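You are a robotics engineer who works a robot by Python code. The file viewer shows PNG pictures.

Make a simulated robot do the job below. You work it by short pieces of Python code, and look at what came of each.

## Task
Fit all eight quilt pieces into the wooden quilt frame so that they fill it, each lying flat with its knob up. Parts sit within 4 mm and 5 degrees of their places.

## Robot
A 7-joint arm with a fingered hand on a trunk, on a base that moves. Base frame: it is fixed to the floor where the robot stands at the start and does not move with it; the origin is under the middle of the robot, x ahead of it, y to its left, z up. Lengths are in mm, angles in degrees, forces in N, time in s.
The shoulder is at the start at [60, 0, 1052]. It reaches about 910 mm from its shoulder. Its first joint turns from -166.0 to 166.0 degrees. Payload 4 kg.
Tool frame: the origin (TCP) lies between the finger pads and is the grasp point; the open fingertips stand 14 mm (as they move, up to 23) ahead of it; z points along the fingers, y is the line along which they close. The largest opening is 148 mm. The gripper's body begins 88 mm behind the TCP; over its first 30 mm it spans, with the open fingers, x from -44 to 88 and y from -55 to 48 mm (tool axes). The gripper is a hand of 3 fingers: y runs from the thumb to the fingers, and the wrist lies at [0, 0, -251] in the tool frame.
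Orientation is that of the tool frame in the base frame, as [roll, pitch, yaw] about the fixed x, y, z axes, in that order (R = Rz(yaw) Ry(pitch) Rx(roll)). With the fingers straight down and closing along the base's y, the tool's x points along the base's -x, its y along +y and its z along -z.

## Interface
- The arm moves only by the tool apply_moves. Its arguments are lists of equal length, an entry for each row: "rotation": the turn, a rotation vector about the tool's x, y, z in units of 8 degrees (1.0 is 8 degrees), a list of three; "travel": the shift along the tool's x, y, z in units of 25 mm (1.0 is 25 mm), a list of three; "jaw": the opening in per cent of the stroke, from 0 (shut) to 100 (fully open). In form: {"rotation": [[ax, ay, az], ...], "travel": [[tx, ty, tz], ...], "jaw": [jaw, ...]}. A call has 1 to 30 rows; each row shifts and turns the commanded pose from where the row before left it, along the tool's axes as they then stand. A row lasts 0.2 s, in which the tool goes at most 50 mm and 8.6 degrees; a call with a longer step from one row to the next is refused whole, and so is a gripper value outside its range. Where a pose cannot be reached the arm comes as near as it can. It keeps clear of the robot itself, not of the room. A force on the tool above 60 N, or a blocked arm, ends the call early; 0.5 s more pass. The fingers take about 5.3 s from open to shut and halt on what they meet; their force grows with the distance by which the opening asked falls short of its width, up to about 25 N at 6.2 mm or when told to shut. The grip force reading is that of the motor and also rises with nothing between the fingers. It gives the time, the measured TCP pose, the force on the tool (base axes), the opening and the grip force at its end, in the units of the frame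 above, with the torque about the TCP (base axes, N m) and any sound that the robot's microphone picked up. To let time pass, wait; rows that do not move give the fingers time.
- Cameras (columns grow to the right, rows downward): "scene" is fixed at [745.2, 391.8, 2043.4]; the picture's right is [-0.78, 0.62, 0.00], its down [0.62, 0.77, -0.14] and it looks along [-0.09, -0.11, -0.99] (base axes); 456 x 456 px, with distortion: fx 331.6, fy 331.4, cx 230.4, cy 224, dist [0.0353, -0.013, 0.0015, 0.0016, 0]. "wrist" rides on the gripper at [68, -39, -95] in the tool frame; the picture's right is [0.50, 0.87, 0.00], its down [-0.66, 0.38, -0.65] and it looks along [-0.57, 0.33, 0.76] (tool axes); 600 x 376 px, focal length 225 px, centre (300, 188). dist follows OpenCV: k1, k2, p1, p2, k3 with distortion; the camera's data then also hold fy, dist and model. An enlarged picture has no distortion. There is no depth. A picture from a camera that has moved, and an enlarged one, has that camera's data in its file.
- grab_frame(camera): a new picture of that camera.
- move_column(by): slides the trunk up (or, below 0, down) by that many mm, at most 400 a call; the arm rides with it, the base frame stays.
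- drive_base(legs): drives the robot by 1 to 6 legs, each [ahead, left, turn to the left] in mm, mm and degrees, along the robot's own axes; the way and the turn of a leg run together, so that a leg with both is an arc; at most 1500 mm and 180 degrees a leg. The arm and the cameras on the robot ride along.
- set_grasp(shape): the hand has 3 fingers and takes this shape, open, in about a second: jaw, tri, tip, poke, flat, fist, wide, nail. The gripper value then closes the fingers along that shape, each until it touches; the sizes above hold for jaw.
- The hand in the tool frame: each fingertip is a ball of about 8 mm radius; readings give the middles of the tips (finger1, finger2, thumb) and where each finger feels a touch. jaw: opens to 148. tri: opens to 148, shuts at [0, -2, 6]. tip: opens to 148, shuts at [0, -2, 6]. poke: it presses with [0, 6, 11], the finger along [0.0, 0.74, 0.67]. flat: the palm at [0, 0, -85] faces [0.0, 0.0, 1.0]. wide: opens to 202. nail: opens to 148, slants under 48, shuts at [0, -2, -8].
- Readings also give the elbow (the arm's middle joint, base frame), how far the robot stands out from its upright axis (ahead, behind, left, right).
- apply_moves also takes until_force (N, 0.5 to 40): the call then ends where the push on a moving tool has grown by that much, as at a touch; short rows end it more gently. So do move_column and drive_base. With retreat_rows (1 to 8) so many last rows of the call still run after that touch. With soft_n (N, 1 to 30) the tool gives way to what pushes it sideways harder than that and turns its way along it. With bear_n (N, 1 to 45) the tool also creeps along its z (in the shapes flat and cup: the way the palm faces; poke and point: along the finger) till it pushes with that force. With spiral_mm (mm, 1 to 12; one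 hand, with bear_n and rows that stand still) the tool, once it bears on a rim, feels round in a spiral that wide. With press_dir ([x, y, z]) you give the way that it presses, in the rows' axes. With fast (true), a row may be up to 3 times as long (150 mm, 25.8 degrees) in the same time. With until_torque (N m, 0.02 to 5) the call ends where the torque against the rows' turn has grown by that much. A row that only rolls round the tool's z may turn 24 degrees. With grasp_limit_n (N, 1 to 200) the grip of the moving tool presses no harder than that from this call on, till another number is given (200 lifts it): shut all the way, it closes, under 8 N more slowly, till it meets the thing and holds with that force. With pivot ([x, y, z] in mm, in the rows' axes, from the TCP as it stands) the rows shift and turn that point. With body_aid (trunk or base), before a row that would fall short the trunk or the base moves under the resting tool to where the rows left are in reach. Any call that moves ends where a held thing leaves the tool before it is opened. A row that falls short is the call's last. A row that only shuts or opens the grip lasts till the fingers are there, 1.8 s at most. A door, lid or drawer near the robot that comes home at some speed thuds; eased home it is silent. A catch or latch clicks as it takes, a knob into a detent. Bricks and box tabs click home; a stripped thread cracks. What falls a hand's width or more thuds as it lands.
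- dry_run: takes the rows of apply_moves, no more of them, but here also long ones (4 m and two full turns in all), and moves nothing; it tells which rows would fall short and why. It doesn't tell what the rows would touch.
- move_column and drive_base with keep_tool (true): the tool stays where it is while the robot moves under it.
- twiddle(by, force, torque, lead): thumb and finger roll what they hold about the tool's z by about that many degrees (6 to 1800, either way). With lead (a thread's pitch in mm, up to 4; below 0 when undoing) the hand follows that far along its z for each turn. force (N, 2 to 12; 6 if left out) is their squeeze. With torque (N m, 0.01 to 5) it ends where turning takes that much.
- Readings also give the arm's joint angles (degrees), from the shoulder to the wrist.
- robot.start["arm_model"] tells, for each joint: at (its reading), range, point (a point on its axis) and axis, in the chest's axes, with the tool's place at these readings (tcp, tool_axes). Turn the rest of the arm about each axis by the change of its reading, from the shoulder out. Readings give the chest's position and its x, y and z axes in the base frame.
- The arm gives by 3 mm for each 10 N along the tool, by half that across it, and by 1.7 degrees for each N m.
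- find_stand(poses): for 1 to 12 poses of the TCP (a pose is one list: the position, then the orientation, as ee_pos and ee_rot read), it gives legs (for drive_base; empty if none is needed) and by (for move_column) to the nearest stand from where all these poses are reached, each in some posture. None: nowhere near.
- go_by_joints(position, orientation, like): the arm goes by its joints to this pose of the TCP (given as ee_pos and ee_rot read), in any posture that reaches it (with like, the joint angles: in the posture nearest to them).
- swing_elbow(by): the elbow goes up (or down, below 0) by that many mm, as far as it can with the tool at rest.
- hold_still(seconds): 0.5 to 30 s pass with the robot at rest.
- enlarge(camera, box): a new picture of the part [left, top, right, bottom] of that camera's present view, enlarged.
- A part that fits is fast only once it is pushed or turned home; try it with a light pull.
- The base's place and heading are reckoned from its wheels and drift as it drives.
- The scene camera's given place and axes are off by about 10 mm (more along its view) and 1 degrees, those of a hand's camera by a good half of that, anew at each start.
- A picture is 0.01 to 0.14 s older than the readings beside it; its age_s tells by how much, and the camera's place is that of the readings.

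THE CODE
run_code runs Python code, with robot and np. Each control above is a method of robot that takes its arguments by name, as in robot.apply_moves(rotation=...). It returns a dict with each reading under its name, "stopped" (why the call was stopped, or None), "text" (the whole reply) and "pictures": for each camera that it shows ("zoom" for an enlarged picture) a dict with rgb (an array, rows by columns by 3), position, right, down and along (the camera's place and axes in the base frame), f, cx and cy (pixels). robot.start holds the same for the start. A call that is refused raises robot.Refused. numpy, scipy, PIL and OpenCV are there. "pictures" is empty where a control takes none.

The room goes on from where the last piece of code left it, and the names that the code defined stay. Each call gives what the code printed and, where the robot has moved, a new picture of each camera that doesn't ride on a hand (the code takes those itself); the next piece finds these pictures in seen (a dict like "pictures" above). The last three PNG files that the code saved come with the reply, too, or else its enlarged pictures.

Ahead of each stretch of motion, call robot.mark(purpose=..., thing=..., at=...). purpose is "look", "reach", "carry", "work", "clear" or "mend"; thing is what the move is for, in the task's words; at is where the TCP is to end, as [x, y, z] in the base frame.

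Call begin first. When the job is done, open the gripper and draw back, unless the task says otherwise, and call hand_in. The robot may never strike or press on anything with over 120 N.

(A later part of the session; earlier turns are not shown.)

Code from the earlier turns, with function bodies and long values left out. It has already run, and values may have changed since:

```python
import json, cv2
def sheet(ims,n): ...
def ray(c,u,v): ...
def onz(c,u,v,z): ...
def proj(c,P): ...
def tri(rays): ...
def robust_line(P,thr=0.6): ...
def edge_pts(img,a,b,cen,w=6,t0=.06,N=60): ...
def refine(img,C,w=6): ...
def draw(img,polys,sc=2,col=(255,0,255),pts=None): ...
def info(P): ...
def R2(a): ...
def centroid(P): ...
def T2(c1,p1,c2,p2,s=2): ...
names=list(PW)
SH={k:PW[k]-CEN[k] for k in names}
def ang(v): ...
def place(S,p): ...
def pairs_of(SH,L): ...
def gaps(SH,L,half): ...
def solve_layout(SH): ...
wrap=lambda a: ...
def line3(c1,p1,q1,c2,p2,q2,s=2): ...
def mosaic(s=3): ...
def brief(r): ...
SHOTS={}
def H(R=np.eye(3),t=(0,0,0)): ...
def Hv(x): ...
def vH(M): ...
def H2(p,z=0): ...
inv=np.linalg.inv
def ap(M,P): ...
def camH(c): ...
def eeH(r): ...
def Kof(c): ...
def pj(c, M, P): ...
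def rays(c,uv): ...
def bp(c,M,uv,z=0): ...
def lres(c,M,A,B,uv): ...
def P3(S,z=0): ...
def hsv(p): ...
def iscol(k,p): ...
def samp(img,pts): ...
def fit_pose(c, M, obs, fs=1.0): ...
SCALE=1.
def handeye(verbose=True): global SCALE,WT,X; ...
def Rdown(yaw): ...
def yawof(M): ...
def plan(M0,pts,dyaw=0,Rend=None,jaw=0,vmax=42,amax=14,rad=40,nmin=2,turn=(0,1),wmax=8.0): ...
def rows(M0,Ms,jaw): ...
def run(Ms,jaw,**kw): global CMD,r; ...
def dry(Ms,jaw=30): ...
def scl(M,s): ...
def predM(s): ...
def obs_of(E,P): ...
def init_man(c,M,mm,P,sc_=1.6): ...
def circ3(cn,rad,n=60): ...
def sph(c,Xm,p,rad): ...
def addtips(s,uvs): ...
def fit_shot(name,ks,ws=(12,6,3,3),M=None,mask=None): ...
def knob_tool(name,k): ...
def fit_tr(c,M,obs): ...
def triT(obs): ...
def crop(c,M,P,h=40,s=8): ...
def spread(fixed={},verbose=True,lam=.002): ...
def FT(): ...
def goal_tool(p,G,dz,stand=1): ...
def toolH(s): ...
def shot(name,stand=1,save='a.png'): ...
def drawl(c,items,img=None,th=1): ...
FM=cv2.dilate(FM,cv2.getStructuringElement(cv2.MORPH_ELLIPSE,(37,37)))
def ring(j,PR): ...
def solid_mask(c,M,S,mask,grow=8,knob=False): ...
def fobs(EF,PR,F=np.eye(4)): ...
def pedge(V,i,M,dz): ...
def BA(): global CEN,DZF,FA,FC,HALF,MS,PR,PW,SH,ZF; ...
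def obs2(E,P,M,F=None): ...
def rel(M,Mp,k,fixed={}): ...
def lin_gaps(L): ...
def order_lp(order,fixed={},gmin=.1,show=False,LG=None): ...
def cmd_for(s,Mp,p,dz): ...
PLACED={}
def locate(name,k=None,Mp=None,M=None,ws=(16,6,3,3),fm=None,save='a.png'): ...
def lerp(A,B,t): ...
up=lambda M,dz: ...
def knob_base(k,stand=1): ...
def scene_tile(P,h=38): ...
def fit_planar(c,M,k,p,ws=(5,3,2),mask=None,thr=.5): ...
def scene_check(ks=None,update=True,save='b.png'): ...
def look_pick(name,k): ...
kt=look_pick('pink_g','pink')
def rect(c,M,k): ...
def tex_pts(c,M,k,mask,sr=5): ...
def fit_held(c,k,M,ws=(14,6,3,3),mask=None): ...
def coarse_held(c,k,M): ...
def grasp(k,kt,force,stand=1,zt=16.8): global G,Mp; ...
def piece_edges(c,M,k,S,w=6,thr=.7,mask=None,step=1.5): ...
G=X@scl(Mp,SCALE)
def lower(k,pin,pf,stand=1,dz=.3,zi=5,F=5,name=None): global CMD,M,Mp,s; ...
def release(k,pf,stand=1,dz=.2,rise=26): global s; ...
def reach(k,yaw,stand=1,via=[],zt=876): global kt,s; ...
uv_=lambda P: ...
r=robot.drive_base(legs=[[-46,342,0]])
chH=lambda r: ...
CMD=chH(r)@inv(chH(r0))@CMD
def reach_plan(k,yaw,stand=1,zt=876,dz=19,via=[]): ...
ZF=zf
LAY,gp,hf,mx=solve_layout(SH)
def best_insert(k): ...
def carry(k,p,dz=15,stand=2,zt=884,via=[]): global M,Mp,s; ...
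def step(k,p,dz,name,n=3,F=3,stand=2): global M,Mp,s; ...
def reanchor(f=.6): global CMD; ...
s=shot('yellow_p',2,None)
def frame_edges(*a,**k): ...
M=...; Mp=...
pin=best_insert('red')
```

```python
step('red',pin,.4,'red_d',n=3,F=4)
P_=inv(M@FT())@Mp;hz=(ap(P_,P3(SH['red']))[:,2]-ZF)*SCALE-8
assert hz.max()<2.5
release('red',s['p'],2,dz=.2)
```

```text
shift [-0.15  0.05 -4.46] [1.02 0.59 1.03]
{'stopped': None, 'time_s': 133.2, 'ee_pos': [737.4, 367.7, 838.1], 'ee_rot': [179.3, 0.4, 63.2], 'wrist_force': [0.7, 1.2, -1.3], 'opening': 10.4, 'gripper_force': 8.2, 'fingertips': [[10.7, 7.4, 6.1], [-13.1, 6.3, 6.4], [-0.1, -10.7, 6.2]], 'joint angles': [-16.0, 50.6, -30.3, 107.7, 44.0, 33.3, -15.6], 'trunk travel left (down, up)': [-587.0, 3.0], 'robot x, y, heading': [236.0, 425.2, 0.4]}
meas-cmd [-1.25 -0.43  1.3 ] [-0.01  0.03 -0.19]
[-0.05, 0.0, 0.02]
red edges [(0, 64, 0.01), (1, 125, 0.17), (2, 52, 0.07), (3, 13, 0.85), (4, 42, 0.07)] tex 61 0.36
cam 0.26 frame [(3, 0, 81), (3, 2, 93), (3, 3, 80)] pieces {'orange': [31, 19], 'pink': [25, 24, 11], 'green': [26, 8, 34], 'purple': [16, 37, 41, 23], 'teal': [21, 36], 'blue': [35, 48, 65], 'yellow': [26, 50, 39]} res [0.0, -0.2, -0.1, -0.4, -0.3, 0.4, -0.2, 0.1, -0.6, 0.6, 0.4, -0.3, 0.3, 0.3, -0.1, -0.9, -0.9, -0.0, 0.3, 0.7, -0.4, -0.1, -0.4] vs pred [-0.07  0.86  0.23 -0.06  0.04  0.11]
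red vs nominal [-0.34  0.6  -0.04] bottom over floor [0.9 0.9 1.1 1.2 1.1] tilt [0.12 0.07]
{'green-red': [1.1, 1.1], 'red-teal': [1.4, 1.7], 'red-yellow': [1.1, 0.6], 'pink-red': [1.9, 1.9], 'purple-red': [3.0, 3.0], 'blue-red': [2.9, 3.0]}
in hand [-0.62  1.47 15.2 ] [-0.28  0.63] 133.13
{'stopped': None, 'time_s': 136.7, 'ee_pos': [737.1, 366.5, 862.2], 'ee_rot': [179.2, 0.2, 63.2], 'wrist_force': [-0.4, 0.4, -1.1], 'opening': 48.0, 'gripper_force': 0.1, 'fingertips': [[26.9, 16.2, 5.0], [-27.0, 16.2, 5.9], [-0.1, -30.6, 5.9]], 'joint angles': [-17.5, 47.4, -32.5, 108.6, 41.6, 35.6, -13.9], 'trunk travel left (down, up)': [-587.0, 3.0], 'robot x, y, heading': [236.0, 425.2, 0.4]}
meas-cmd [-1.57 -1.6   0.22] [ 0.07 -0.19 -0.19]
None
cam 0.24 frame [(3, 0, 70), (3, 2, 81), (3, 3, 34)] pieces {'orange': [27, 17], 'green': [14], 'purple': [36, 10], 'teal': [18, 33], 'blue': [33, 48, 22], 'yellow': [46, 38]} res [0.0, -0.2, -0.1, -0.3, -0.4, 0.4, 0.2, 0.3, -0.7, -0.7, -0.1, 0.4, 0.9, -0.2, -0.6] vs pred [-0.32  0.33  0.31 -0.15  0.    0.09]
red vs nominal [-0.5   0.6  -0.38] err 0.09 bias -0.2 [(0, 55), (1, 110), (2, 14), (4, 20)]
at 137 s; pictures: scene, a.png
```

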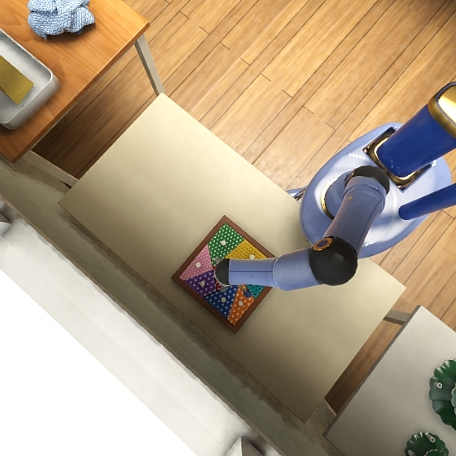

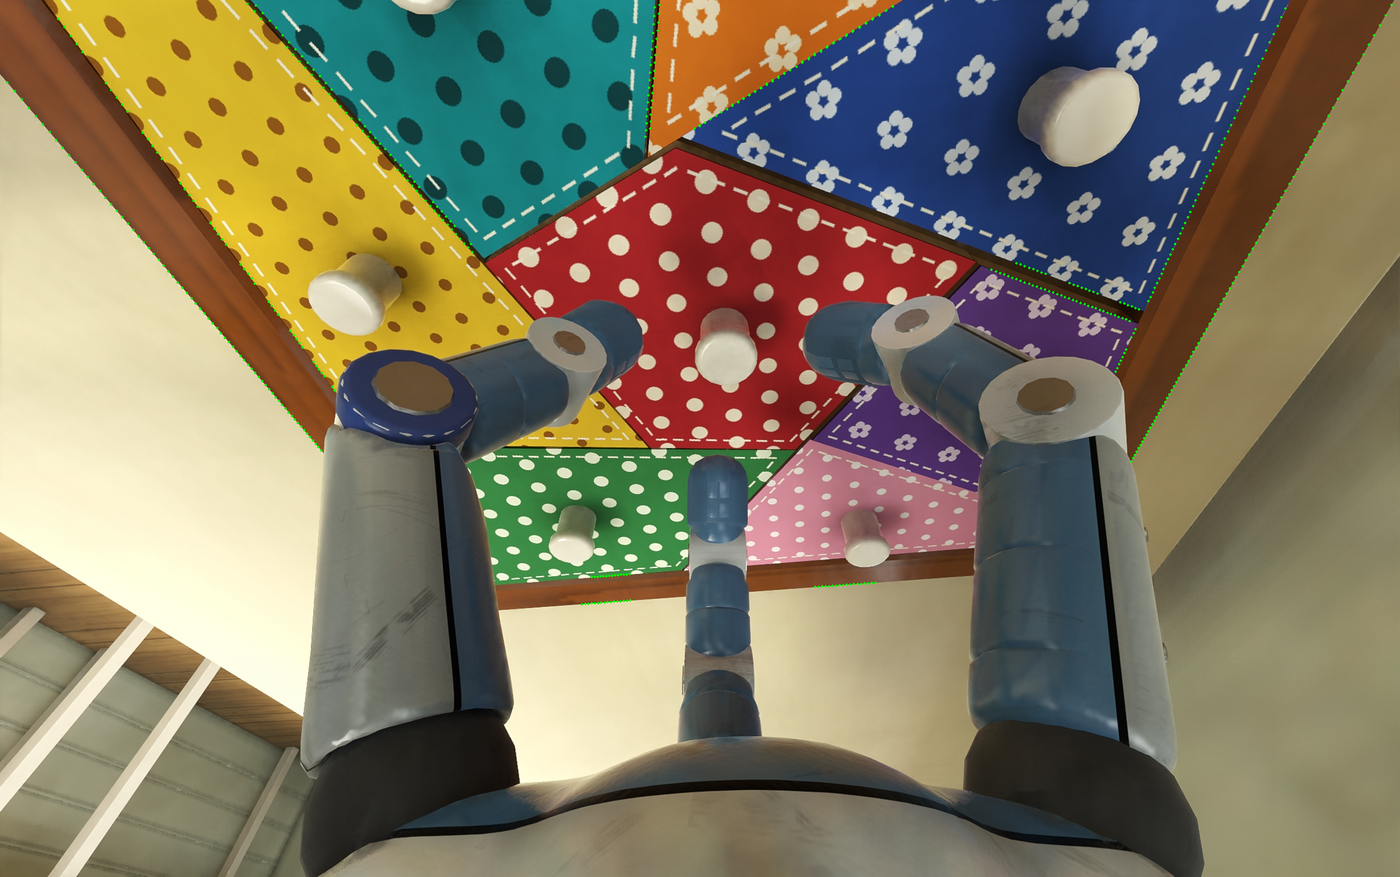

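```python
p0=CMD[:3,3];Ms=plan(CMD,[[p0[0],p0[1],940],[590,230,1060]],0,rad=50,amax=6,vmax=30)
t=robot.dry_run(**rows(CMD,Ms,100))['text'];assert t.startswith('every row'),t
robot.mark(purpose='clear',thing='quilt frame',at=[590,230,1060])
run(Ms,[32,32]+[100]*(len(Ms)-2))
EXCL=set();scene_check()
for k in names: print(k,'off by %.1f mm, %.1f deg'%(np.linalg.norm((PLACED[k]-LAY[k])[:2])*SCALE,(PLACED[k]-LAY[k])[2]))
s_=SHOTS['red_u'];Mq=fit_held(s_['cam'],'red',s_['M']@FT()@H2(PLACED['red'],ZF+8/SCALE),(3,3),cv2.dilate(FM,np.ones((61,61),np.uint8)));rel(s_['M'],Mq,'red');
```

```text
{'stopped': None, 'time_s': 140.1, 'ee_pos': [589.9, 230.0, 1057.5], 'ee_rot': [-180.0, 0.1, 63.4], 'wrist_force': [-0.1, -0.7, 0.3], 'opening': 147.9, 'gripper_force': 0.2, 'fingertips': [[70.6, 41.1, 5.6], [-71.2, 41.7, 5.5], [0.1, -82.2, 5.9]], 'joint angles': [-18.1, 12.1, -57.5, 121.5, 12.7, 52.5, -19.3], 'trunk travel left (down, up)': [-587.0, 3.0], 'robot x, y, heading': [236.0, 425.2, 0.4]}
meas-cmd [-0.1  0.  -2.5] [-0.09  0.04  0.01]
orange vs nominal [ 0.9  -0.8  -0.06] err 0.08 bias 0.07 [(0, 145), (1, 89), (2, 110), (3, 26)]
pink vs nominal [-1.09 -0.35  0.04] err 0.07 bias 0.03 [(0, 111), (1, 21), (2, 163), (3, 102)]
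green vs nominal [-0.94  0.19  0.07] err 0.09 bias -0.0 [(0, 39), (1, 150), (2, 88), (3, 96)]
purple vs nominal [-2.11 -0.85  0.  ] err 0.06 bias 0.05 [(0, 73), (1, 54), (2, 92), (3, 106)]
teal vs nominal [ 0.84 -0.32 -0.05] err 0.08 bias -0.17 [(0, 101), (1, 83), (2, 49), (3, 101)]
blue vs nominal [ 1.41 -0.9  -0.  ] err 0.08 bias 0.26 [(0, 133), (1, 143), (2, 94)]
yellow vs nominal [ 0.28  0.7  -0.36] err 0.07 bias -0.13 [(0, 106), (1, 137), (2, 24), (3, 203)]
red vs nominal [-0.52  0.43 -0.43] err 0.08 bias 0.04 [(0, 46), (1, 110), (2, 77), (3, 39), (4, 80)]
{'orange-teal': [1.1, 1.1], 'green-red': [1.1, 0.7], 'green-pink': [1.2, 1.2], 'green-yellow': [2.0, 1.2], 'red-teal': [1.2, 1.9], 'red-yellow': [1.0, 1.1], 'pink-red': [1.9, 1.8], 'pink-purple': [0.1, -0.1], 'purple-red': [2.9, 2.2], 'teal-yellow': [1.8, 1.3], 'blue-orange': [0.3, 0.0], 'blue-red': [3.3, 2.8], 'blue-purple': [3.8, 3.8], 'green-0': [1.0, 0.8], 'yellow-0': [0.1, 1.2], 'yellow-1': [0.6, 0.7], 'teal-1': [0.3, 0.4], 'orange-1': [0.1, 0.2], 'orange-2': [0.3, 0.4], 'blue-2': [0.2, 0.2], 'purple-2': [0.3, 0.2], 'pink-2': [0.7, 0.8], 'pink-3': [0.0, -0.0], 'green-3': [0.3, 0.1]}
frame res [(4, 0, 0.0), (4, 1, 0.1), (4, 2, 0.0), (4, 3, 0.1)]
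orange off by 1.2 mm, -0.1 deg
green off by 0.9 mm, 0.1 deg
red off by 0.6 mm, -0.4 deg
pink off by 1.1 mm, 0.0 deg
purple off by 2.2 mm, 0.0 deg
teal off by 0.9 mm, -0.0 deg
yellow off by 0.7 mm, -0.4 deg
blue off by 1.6 mm, -0.0 deg
red edges [(0, 63, 0.01), (1, 125, 0.17), (2, 16, 0.12), (4, 23, 0.02)] tex 73 0.29
red vs nominal [-0.42  0.58 -0.36] bottom over floor [0.1 0.2 0.2 0.2 0.1] tilt [-0.02  0.04]
{}
at 140 s; pictures: scene, b.png
```

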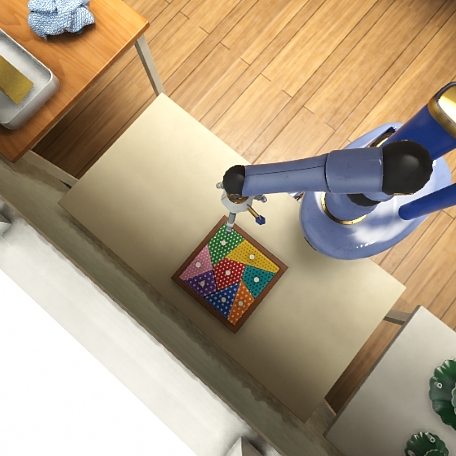

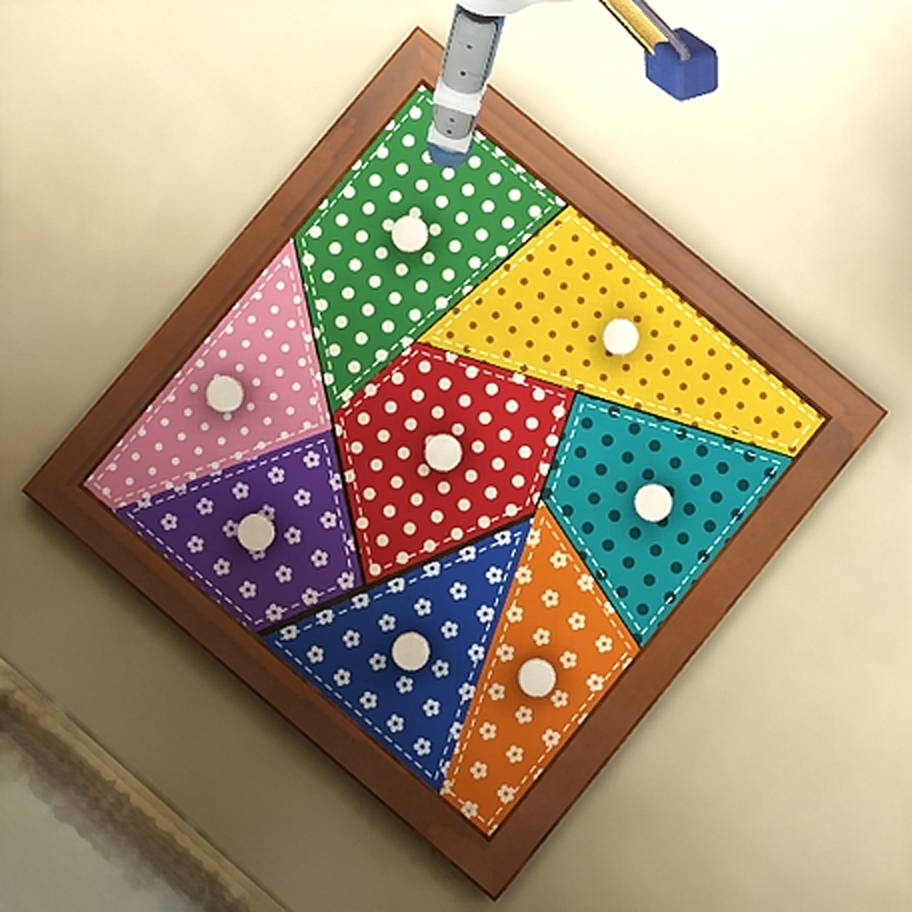

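Request:
hand_in()

```text
Handed in.
```

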